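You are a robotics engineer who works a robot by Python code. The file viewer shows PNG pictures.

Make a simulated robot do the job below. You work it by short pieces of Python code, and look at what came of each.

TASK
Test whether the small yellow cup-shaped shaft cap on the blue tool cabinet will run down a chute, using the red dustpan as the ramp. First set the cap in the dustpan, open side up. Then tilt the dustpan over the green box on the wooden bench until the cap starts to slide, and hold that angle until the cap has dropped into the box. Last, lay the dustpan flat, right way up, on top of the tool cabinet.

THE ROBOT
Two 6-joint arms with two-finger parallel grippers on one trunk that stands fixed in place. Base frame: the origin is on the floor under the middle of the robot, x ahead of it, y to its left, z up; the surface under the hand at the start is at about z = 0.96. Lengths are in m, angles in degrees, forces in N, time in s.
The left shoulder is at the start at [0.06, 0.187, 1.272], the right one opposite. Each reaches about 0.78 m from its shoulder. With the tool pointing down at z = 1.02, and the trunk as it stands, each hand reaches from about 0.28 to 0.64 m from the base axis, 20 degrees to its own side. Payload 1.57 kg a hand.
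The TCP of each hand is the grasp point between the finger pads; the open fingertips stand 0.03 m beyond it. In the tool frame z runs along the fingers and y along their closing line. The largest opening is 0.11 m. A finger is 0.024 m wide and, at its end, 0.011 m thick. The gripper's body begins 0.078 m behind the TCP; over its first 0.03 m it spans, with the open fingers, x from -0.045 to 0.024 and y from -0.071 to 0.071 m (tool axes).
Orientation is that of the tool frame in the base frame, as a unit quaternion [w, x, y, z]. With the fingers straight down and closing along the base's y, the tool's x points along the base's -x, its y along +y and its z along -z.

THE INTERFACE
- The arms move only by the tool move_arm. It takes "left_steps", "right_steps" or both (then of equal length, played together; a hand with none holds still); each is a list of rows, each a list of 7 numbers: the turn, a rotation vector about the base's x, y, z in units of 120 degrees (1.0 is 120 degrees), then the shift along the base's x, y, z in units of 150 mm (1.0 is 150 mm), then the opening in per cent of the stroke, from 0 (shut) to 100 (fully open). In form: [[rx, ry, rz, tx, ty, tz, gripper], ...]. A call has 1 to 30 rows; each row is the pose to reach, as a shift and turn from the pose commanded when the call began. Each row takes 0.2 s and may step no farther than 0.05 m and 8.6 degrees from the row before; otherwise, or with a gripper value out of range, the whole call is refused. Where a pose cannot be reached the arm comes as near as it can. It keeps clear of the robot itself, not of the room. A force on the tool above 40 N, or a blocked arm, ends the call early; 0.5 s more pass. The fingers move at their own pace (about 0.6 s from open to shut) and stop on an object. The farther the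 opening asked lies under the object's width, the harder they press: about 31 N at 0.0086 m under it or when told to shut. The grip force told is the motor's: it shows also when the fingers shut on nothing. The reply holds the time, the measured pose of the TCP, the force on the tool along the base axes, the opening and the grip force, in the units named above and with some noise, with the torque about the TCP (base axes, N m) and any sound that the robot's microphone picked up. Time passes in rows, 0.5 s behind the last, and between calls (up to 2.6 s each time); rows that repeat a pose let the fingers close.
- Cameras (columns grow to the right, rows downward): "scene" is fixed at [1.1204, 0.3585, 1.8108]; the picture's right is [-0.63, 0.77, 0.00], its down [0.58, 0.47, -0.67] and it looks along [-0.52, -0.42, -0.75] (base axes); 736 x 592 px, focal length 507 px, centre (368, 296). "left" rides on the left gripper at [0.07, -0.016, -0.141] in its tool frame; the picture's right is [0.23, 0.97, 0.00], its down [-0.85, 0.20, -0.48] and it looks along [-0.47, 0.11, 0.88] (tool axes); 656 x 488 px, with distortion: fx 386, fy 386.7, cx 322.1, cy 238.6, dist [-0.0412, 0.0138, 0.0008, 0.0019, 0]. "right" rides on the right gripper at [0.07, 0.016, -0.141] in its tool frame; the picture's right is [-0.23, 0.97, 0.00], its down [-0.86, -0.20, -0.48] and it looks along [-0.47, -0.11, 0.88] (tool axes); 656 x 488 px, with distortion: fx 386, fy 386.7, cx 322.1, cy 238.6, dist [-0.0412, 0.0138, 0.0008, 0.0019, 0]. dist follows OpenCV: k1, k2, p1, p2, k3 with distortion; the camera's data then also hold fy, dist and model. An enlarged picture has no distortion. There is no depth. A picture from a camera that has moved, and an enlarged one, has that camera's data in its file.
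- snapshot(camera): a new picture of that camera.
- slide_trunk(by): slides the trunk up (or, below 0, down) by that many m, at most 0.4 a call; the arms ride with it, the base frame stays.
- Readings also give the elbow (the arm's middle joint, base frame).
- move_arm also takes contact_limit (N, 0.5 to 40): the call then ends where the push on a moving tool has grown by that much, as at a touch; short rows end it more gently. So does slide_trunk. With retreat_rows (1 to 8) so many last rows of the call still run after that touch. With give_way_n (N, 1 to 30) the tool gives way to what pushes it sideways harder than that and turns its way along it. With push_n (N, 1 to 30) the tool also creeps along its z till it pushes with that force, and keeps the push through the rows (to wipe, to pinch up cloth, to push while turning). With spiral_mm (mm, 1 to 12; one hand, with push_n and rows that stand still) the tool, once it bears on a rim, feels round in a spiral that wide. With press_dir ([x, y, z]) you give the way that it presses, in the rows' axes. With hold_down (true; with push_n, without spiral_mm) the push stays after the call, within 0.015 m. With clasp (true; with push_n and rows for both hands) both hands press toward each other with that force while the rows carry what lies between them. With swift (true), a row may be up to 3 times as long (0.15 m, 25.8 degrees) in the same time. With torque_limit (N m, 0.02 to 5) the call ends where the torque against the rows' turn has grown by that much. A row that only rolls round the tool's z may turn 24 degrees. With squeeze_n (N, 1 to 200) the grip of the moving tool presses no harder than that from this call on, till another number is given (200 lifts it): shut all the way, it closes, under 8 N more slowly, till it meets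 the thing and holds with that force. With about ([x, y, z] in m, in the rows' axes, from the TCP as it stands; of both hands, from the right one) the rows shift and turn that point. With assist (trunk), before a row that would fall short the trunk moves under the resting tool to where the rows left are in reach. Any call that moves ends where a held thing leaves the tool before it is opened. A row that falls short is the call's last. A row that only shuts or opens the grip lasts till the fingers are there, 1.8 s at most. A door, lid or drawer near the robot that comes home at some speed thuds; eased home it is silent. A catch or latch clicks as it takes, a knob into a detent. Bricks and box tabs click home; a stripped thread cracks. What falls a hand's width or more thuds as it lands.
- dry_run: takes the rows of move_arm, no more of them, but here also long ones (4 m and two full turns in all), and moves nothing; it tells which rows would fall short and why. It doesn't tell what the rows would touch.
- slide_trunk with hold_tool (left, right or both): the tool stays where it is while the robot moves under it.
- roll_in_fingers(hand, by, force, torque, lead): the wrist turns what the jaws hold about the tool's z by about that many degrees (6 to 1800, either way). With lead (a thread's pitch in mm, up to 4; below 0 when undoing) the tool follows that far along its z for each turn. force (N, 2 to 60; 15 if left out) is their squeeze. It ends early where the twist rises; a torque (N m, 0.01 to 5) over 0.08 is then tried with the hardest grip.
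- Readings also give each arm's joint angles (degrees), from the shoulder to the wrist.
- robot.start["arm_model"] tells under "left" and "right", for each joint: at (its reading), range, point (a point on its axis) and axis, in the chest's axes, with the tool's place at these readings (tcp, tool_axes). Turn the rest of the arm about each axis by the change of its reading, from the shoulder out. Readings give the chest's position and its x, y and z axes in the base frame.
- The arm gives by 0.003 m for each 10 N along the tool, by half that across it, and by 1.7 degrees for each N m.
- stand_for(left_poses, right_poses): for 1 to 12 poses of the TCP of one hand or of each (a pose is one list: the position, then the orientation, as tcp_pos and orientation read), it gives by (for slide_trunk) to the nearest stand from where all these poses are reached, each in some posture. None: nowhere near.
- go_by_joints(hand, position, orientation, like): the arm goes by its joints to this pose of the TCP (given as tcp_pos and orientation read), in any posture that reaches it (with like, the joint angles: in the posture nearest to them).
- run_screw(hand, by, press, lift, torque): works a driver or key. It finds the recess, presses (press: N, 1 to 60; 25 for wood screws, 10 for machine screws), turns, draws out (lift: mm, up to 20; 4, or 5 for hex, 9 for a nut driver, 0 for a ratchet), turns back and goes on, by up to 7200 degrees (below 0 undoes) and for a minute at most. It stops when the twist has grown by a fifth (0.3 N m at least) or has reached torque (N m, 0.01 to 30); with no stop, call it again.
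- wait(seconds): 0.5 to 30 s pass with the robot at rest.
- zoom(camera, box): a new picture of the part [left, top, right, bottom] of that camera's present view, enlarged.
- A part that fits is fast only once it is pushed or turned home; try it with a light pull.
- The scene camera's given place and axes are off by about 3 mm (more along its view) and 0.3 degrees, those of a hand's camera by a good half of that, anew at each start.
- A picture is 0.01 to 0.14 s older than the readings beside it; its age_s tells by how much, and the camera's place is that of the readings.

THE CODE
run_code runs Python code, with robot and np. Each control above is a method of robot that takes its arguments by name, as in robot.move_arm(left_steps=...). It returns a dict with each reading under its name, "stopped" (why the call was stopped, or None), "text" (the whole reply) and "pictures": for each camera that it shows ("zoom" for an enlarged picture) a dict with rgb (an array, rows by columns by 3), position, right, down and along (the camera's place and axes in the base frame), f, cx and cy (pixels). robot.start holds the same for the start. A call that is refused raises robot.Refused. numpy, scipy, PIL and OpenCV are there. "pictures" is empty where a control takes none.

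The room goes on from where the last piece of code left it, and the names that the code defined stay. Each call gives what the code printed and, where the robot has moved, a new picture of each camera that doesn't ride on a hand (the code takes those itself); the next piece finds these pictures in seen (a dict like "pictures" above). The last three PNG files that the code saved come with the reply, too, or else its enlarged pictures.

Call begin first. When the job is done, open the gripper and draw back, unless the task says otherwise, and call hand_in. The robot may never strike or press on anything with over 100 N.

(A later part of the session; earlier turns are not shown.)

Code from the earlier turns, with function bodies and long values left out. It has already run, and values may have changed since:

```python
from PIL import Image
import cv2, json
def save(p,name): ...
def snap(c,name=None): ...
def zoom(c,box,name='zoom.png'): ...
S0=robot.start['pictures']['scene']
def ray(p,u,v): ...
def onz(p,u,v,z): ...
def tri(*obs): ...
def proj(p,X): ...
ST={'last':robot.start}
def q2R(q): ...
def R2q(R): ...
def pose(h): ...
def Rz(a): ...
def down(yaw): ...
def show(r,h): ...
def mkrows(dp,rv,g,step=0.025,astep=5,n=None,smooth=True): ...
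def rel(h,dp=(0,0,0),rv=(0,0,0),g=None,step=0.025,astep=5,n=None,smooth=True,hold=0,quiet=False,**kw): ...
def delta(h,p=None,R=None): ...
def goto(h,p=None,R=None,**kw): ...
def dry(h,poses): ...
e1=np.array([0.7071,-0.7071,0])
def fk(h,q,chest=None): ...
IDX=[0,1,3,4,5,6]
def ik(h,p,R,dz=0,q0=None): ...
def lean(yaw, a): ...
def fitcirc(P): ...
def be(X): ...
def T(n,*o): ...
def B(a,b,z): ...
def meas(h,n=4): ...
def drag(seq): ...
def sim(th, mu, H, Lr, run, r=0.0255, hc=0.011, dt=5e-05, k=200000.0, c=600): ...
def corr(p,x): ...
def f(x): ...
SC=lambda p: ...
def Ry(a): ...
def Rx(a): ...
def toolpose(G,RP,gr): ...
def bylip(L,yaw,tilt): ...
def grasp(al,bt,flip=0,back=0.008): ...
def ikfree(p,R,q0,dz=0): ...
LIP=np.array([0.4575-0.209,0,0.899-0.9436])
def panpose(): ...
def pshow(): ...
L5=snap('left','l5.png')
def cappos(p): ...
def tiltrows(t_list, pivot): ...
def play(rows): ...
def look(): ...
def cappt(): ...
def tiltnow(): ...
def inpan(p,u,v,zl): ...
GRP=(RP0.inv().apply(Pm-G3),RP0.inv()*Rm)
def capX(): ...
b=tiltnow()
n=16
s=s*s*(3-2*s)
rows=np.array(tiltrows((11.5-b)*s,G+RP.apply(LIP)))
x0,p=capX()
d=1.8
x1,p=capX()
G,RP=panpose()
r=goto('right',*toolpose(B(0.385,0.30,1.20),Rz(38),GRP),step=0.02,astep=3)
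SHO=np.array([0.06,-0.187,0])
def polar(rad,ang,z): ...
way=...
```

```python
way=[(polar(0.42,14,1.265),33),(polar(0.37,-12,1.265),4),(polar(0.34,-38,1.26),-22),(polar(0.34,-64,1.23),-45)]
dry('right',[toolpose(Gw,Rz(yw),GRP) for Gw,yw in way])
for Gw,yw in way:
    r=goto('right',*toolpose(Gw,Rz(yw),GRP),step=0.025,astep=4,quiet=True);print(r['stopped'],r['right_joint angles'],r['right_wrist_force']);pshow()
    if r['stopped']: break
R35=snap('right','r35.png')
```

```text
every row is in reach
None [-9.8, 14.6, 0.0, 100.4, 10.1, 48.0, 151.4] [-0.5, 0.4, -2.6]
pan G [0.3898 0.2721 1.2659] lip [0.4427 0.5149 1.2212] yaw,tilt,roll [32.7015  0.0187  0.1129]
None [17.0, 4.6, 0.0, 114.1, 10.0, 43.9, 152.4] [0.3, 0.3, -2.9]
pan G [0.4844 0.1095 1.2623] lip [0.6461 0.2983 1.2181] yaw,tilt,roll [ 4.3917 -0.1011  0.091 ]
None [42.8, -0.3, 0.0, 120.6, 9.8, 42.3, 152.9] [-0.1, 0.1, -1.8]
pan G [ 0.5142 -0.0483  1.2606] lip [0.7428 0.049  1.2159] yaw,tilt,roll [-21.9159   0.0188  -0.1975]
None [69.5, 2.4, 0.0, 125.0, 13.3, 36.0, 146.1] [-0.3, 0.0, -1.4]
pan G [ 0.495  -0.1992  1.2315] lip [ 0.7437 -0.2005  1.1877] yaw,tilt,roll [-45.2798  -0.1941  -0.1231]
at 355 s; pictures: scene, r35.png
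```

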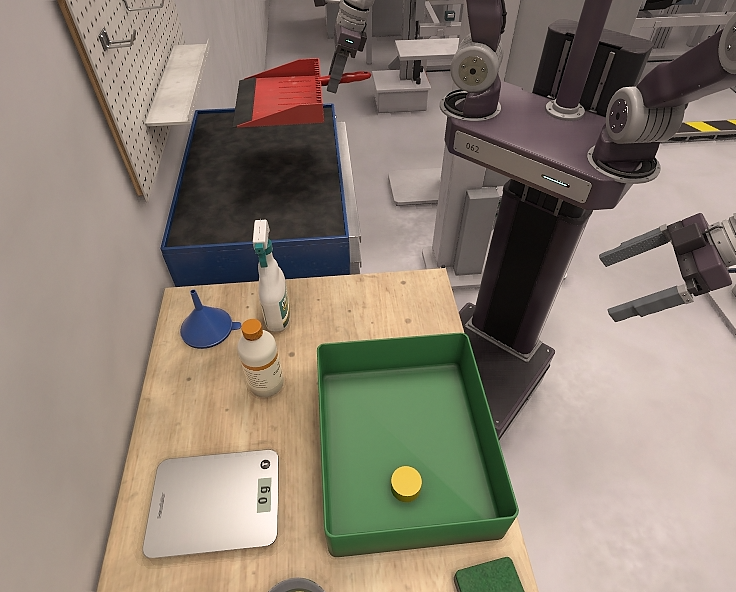

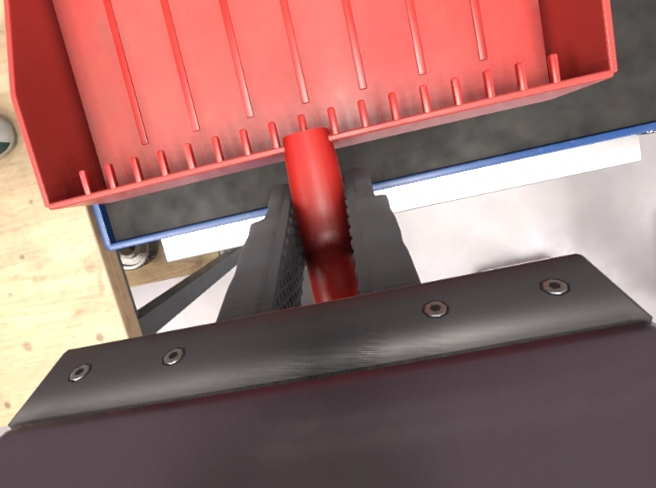

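```python
r=robot.slide_trunk(by=-0.08);ST['last']=r;pshow()
W=[B(0.55,-0.21,1.07),B(0.61,-0.21,1.025)]
dry('right',[toolpose(Gw,Rz(-45),GRP) for Gw in W+[B(0.61,-0.21,1.0)]])
for Gw in W:
    r=goto('right',*toolpose(Gw,Rz(-45),GRP),step=0.018);pshow()
    if r['stopped']: break
Sg=zoom('scene',[150,70,380,260],'sg.png')
```

```text
pan G [ 0.4956 -0.2001  1.152 ] lip [ 0.7442 -0.2011  1.108 ] yaw,tilt,roll [-45.2191  -0.1331  -0.0262]
every row is in reach
t 359.3 stopped: None | right [ 0.2402 -0.5369  1.0761] [ 0.064  0.91  -0.379  0.153] F [-0.4, 0.6, -2.6] T [0.2, 0.18, -0.04] w 0.0214 g 30.4 J [67.2, 22.3, 0.0, 120.3, 20.2, 20.9, 140.1]
pan G [ 0.5494 -0.2094  1.0689] lip [ 0.798  -0.2107  1.0251] yaw,tilt,roll [-45.2798  -0.1941  -0.1231]
t 360.9 stopped: None | right [ 0.283  -0.5815  1.0326] [ 0.062  0.912 -0.375  0.151] F [-0.1, -0.2, -2.1] T [0.22, 0.2, -0.02] w 0.0214 g 30.1 J [63.8, 36.9, 0.0, 105.8, 17.8, 20.3, 145.1]
pan G [ 0.6111 -0.2107  1.0254] lip [ 0.8596 -0.2097  0.9803] yaw,tilt,roll [-44.755    0.1074  -0.0851]
at 361 s; pictures: scene, sg.png
```

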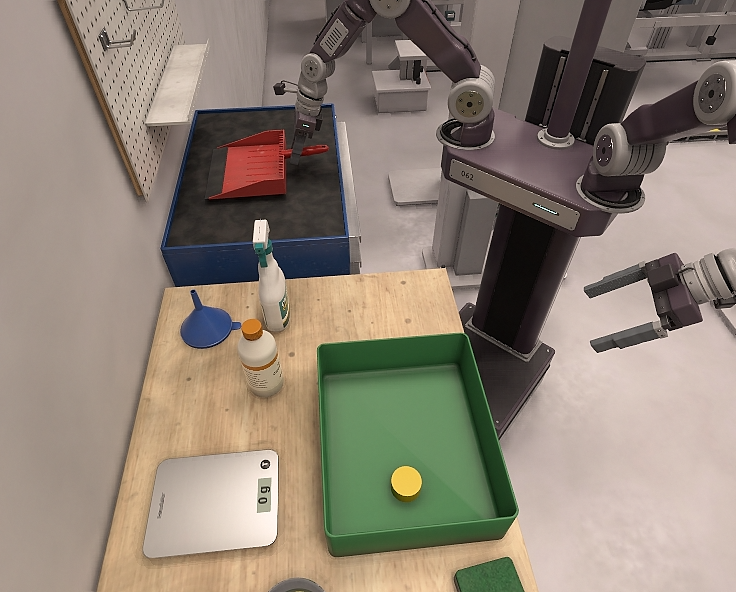

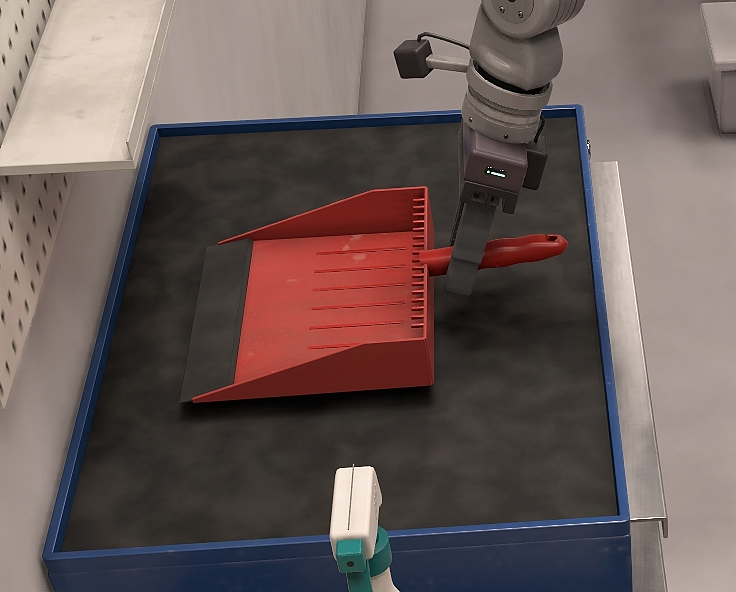

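```python
r=rel('right',[0,0,-0.012],n=5,contact_limit=3.5);pshow()
if not r['stopped']:
    r=rel('right',[0,0,-0.016],n=26,smooth=False,contact_limit=3.5);pshow()
r=rel('right',[0,0,-0.0008],n=2,hold=2);print(r['right_mean force']);pshow()
```

```text
t 362.3 stopped: None | right [ 0.2826 -0.5816  1.0206] [ 0.062  0.912 -0.375  0.151] F [-0.4, -0.2, -1.4] T [0.19, 0.2, 0.01] w 0.0214 g 30.5 J [63.8, 38.6, 0.0, 106.3, 19.8, 18.2, 142.9]
pan G [ 0.6109 -0.211   1.0134] lip [ 0.8593 -0.21    0.9683] yaw,tilt,roll [-44.755    0.1074  -0.0851]
t 366.7 stopped: stopped in row 19 (right hand): the force on the tool changed by as much as was asked; the commanded pose now lies on the row's line, as far along as the tool got | right [ 0.2839 -0.5818  1.0114] [ 0.063  0.912 -0.375  0.152] F [-1.0, 0.2, -0.3] T [0.14, -0.25, 0.07] w 0.0214 g 30.9 J [63.7, 40.0, 0.0, 106.2, 21.5, 16.8, 141.2]
pan G [ 0.612  -0.2103  1.0042] lip [ 0.8605 -0.2094  0.9598] yaw,tilt,roll [-44.7652  -0.0402  -0.1465]
t 367.5 stopped: None | right [ 0.2839 -0.5817  1.0114] [ 0.063  0.913 -0.374  0.152] F [-0.3, 1.2, -0.9] T [0.16, 0.18, 0.03] w 0.0214 g 30.6 J [63.7, 40.1, 0.0, 106.1, 21.3, 16.9, 141.3]
[0.02, 0.5, -0.67]
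pan G [ 0.6119 -0.2102  1.0042] lip [ 0.8605 -0.2087  0.9597] yaw,tilt,roll [-44.6177  -0.0299  -0.1711]
at 368 s; pictures: scene
```

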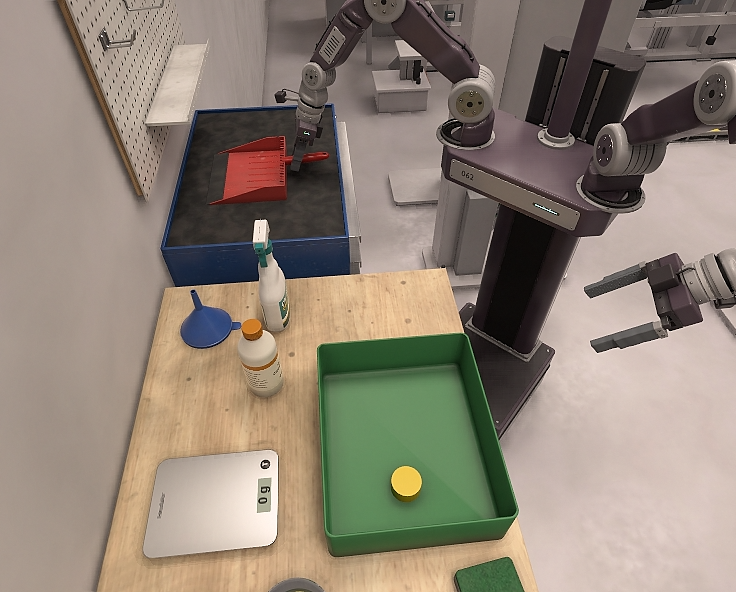

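```python
r=rel('right',g=0,n=1,hold=2,squeeze_n=6,quiet=True)
r=rel('right',g=55,n=1,hold=2)
r=rel('right',B(-0.02,0,0.08),step=0.02)
r=goto('right',B(0.52,-0.21,1.22),Rz(180)*lean(-45,-8),g=100,step=0.03)
r=robot.slide_trunk(by=0.04);ST['last']=r
r=robot.wait(seconds=2);ST['last']=r;show(r,'right');show(r,'left')
Sg=zoom('scene',[150,70,380,260],'sg.png')
Sn=robot.snapshot(camera='scene')['pictures']['scene']
a=np.asarray(Sn['rgb']).astype(float);b_=np.asarray(S0['rgb']).astype(float)
Image.fromarray(np.hstack([(a+b_)/2,np.clip(np.abs(a-b_)*3,0,255)]).astype(np.uint8)).save('cmp.png')
```

```text
t 369.4 stopped: None | right [ 0.2837 -0.582   1.0103] [ 0.059  0.913 -0.375  0.148] F [0.2, 0.9, 0.2] T [0.02, -0.02, -0.01] w 0.0609 g 0.0 J [63.8, 40.4, 0.0, 105.3, 20.3, 18.0, 142.4]
t 371.2 stopped: None | right [ 0.2684 -0.5683  1.0901] [ 0.059  0.913 -0.375  0.148] F [0.6, -0.2, 0.3] T [0.0, 0.0, 0.0] w 0.0609 g 0.1 J [64.8, 26.9, 0.0, 107.9, 13.6, 28.5, 148.7]
t 373.2 stopped: None | right [ 0.2191 -0.5158  1.2199] [ 0.027  0.921 -0.383  0.066] F [-0.6, 0.6, -0.4] T [0.0, 0.02, 0.0] w 0.1094 g 0.0 J [66.1, 10.2, 0.0, 98.5, 3.4, 63.8, 157.6]
t 376.4 stopped: None | right [ 0.2199 -0.5157  1.2597] [ 0.027  0.921 -0.383  0.066] F [0.6, -0.6, -0.2] T [0.02, 0.02, 0.01] w 0.1094 g 0.1 J [66.1, 10.2, 0.0, 98.6, 3.4, 63.7, 157.7]
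t 376.4 stopped: None | left [0.4376 0.3209 1.1989] [ 0.339  0.471  0.788 -0.204] F [-1.3, 0.0, 0.2] T [-0.02, 0.0, -0.01] w 0.1103 g 0.0 J [44.5, 35.0, 0.0, 91.8, 46.1, 75.7, -127.5]
at 376 s; pictures: scene, sg.png, cmp.png
```

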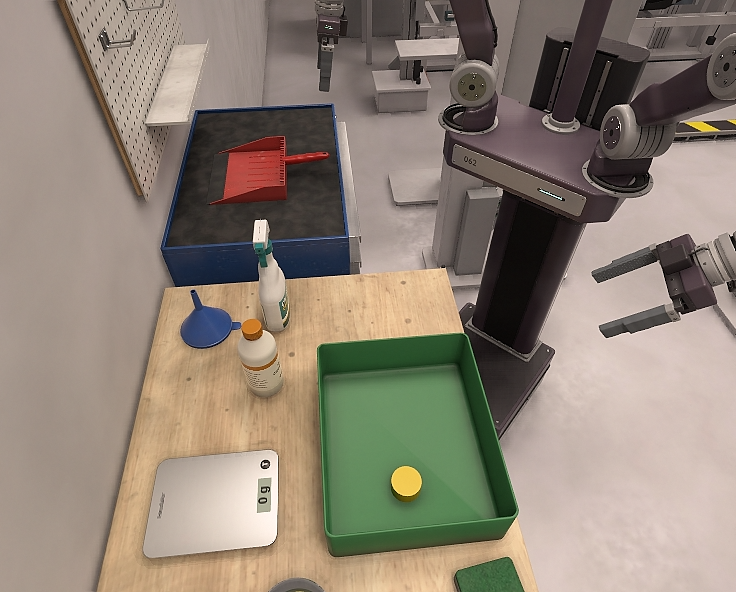

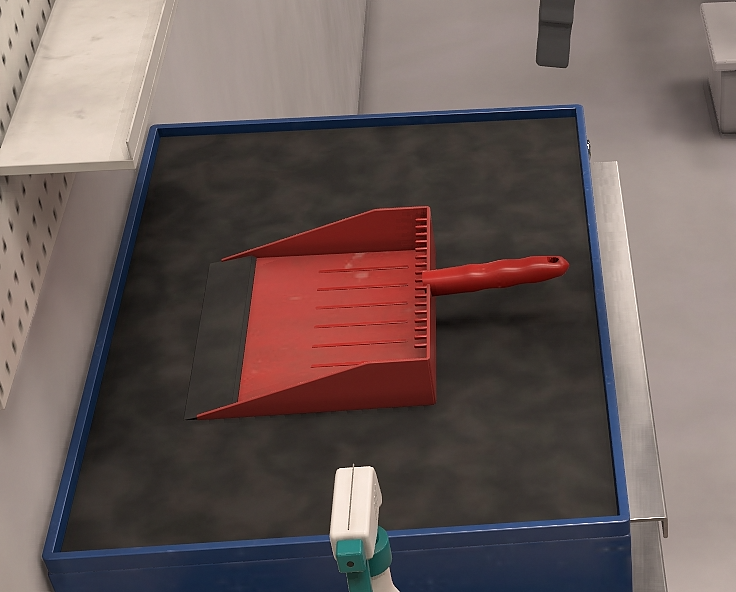

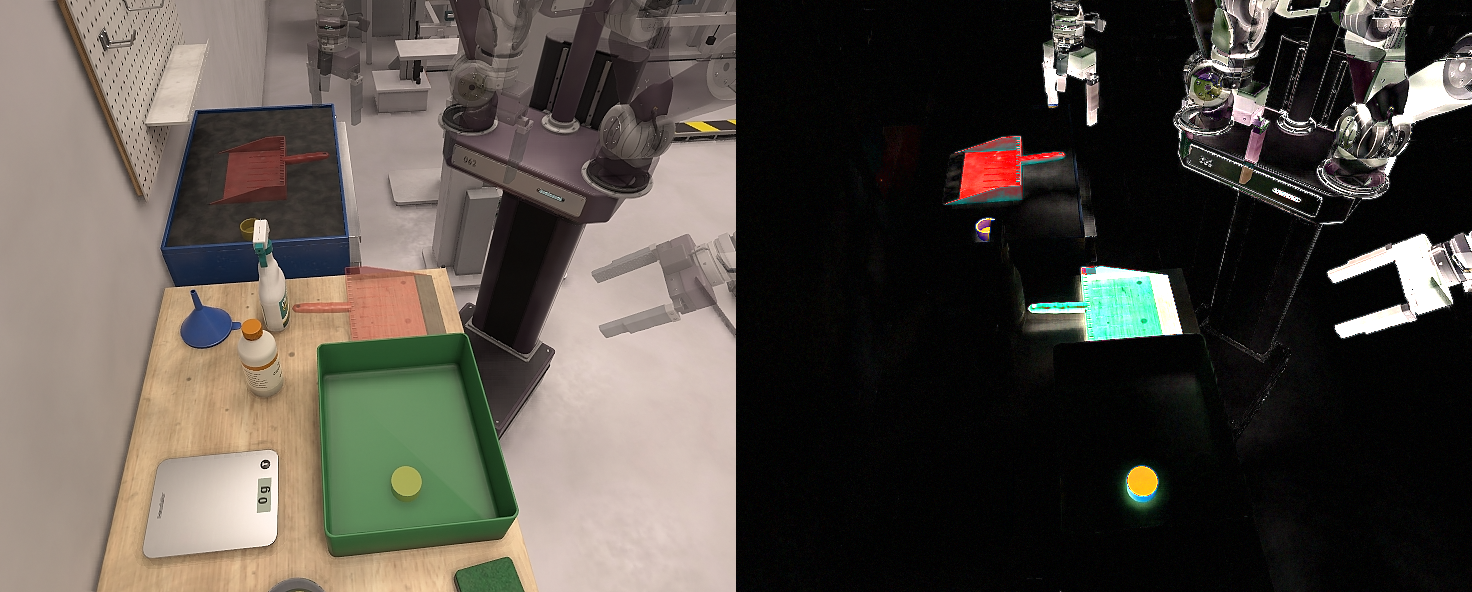

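Request:
hand_in()

```text
Handed in.
```

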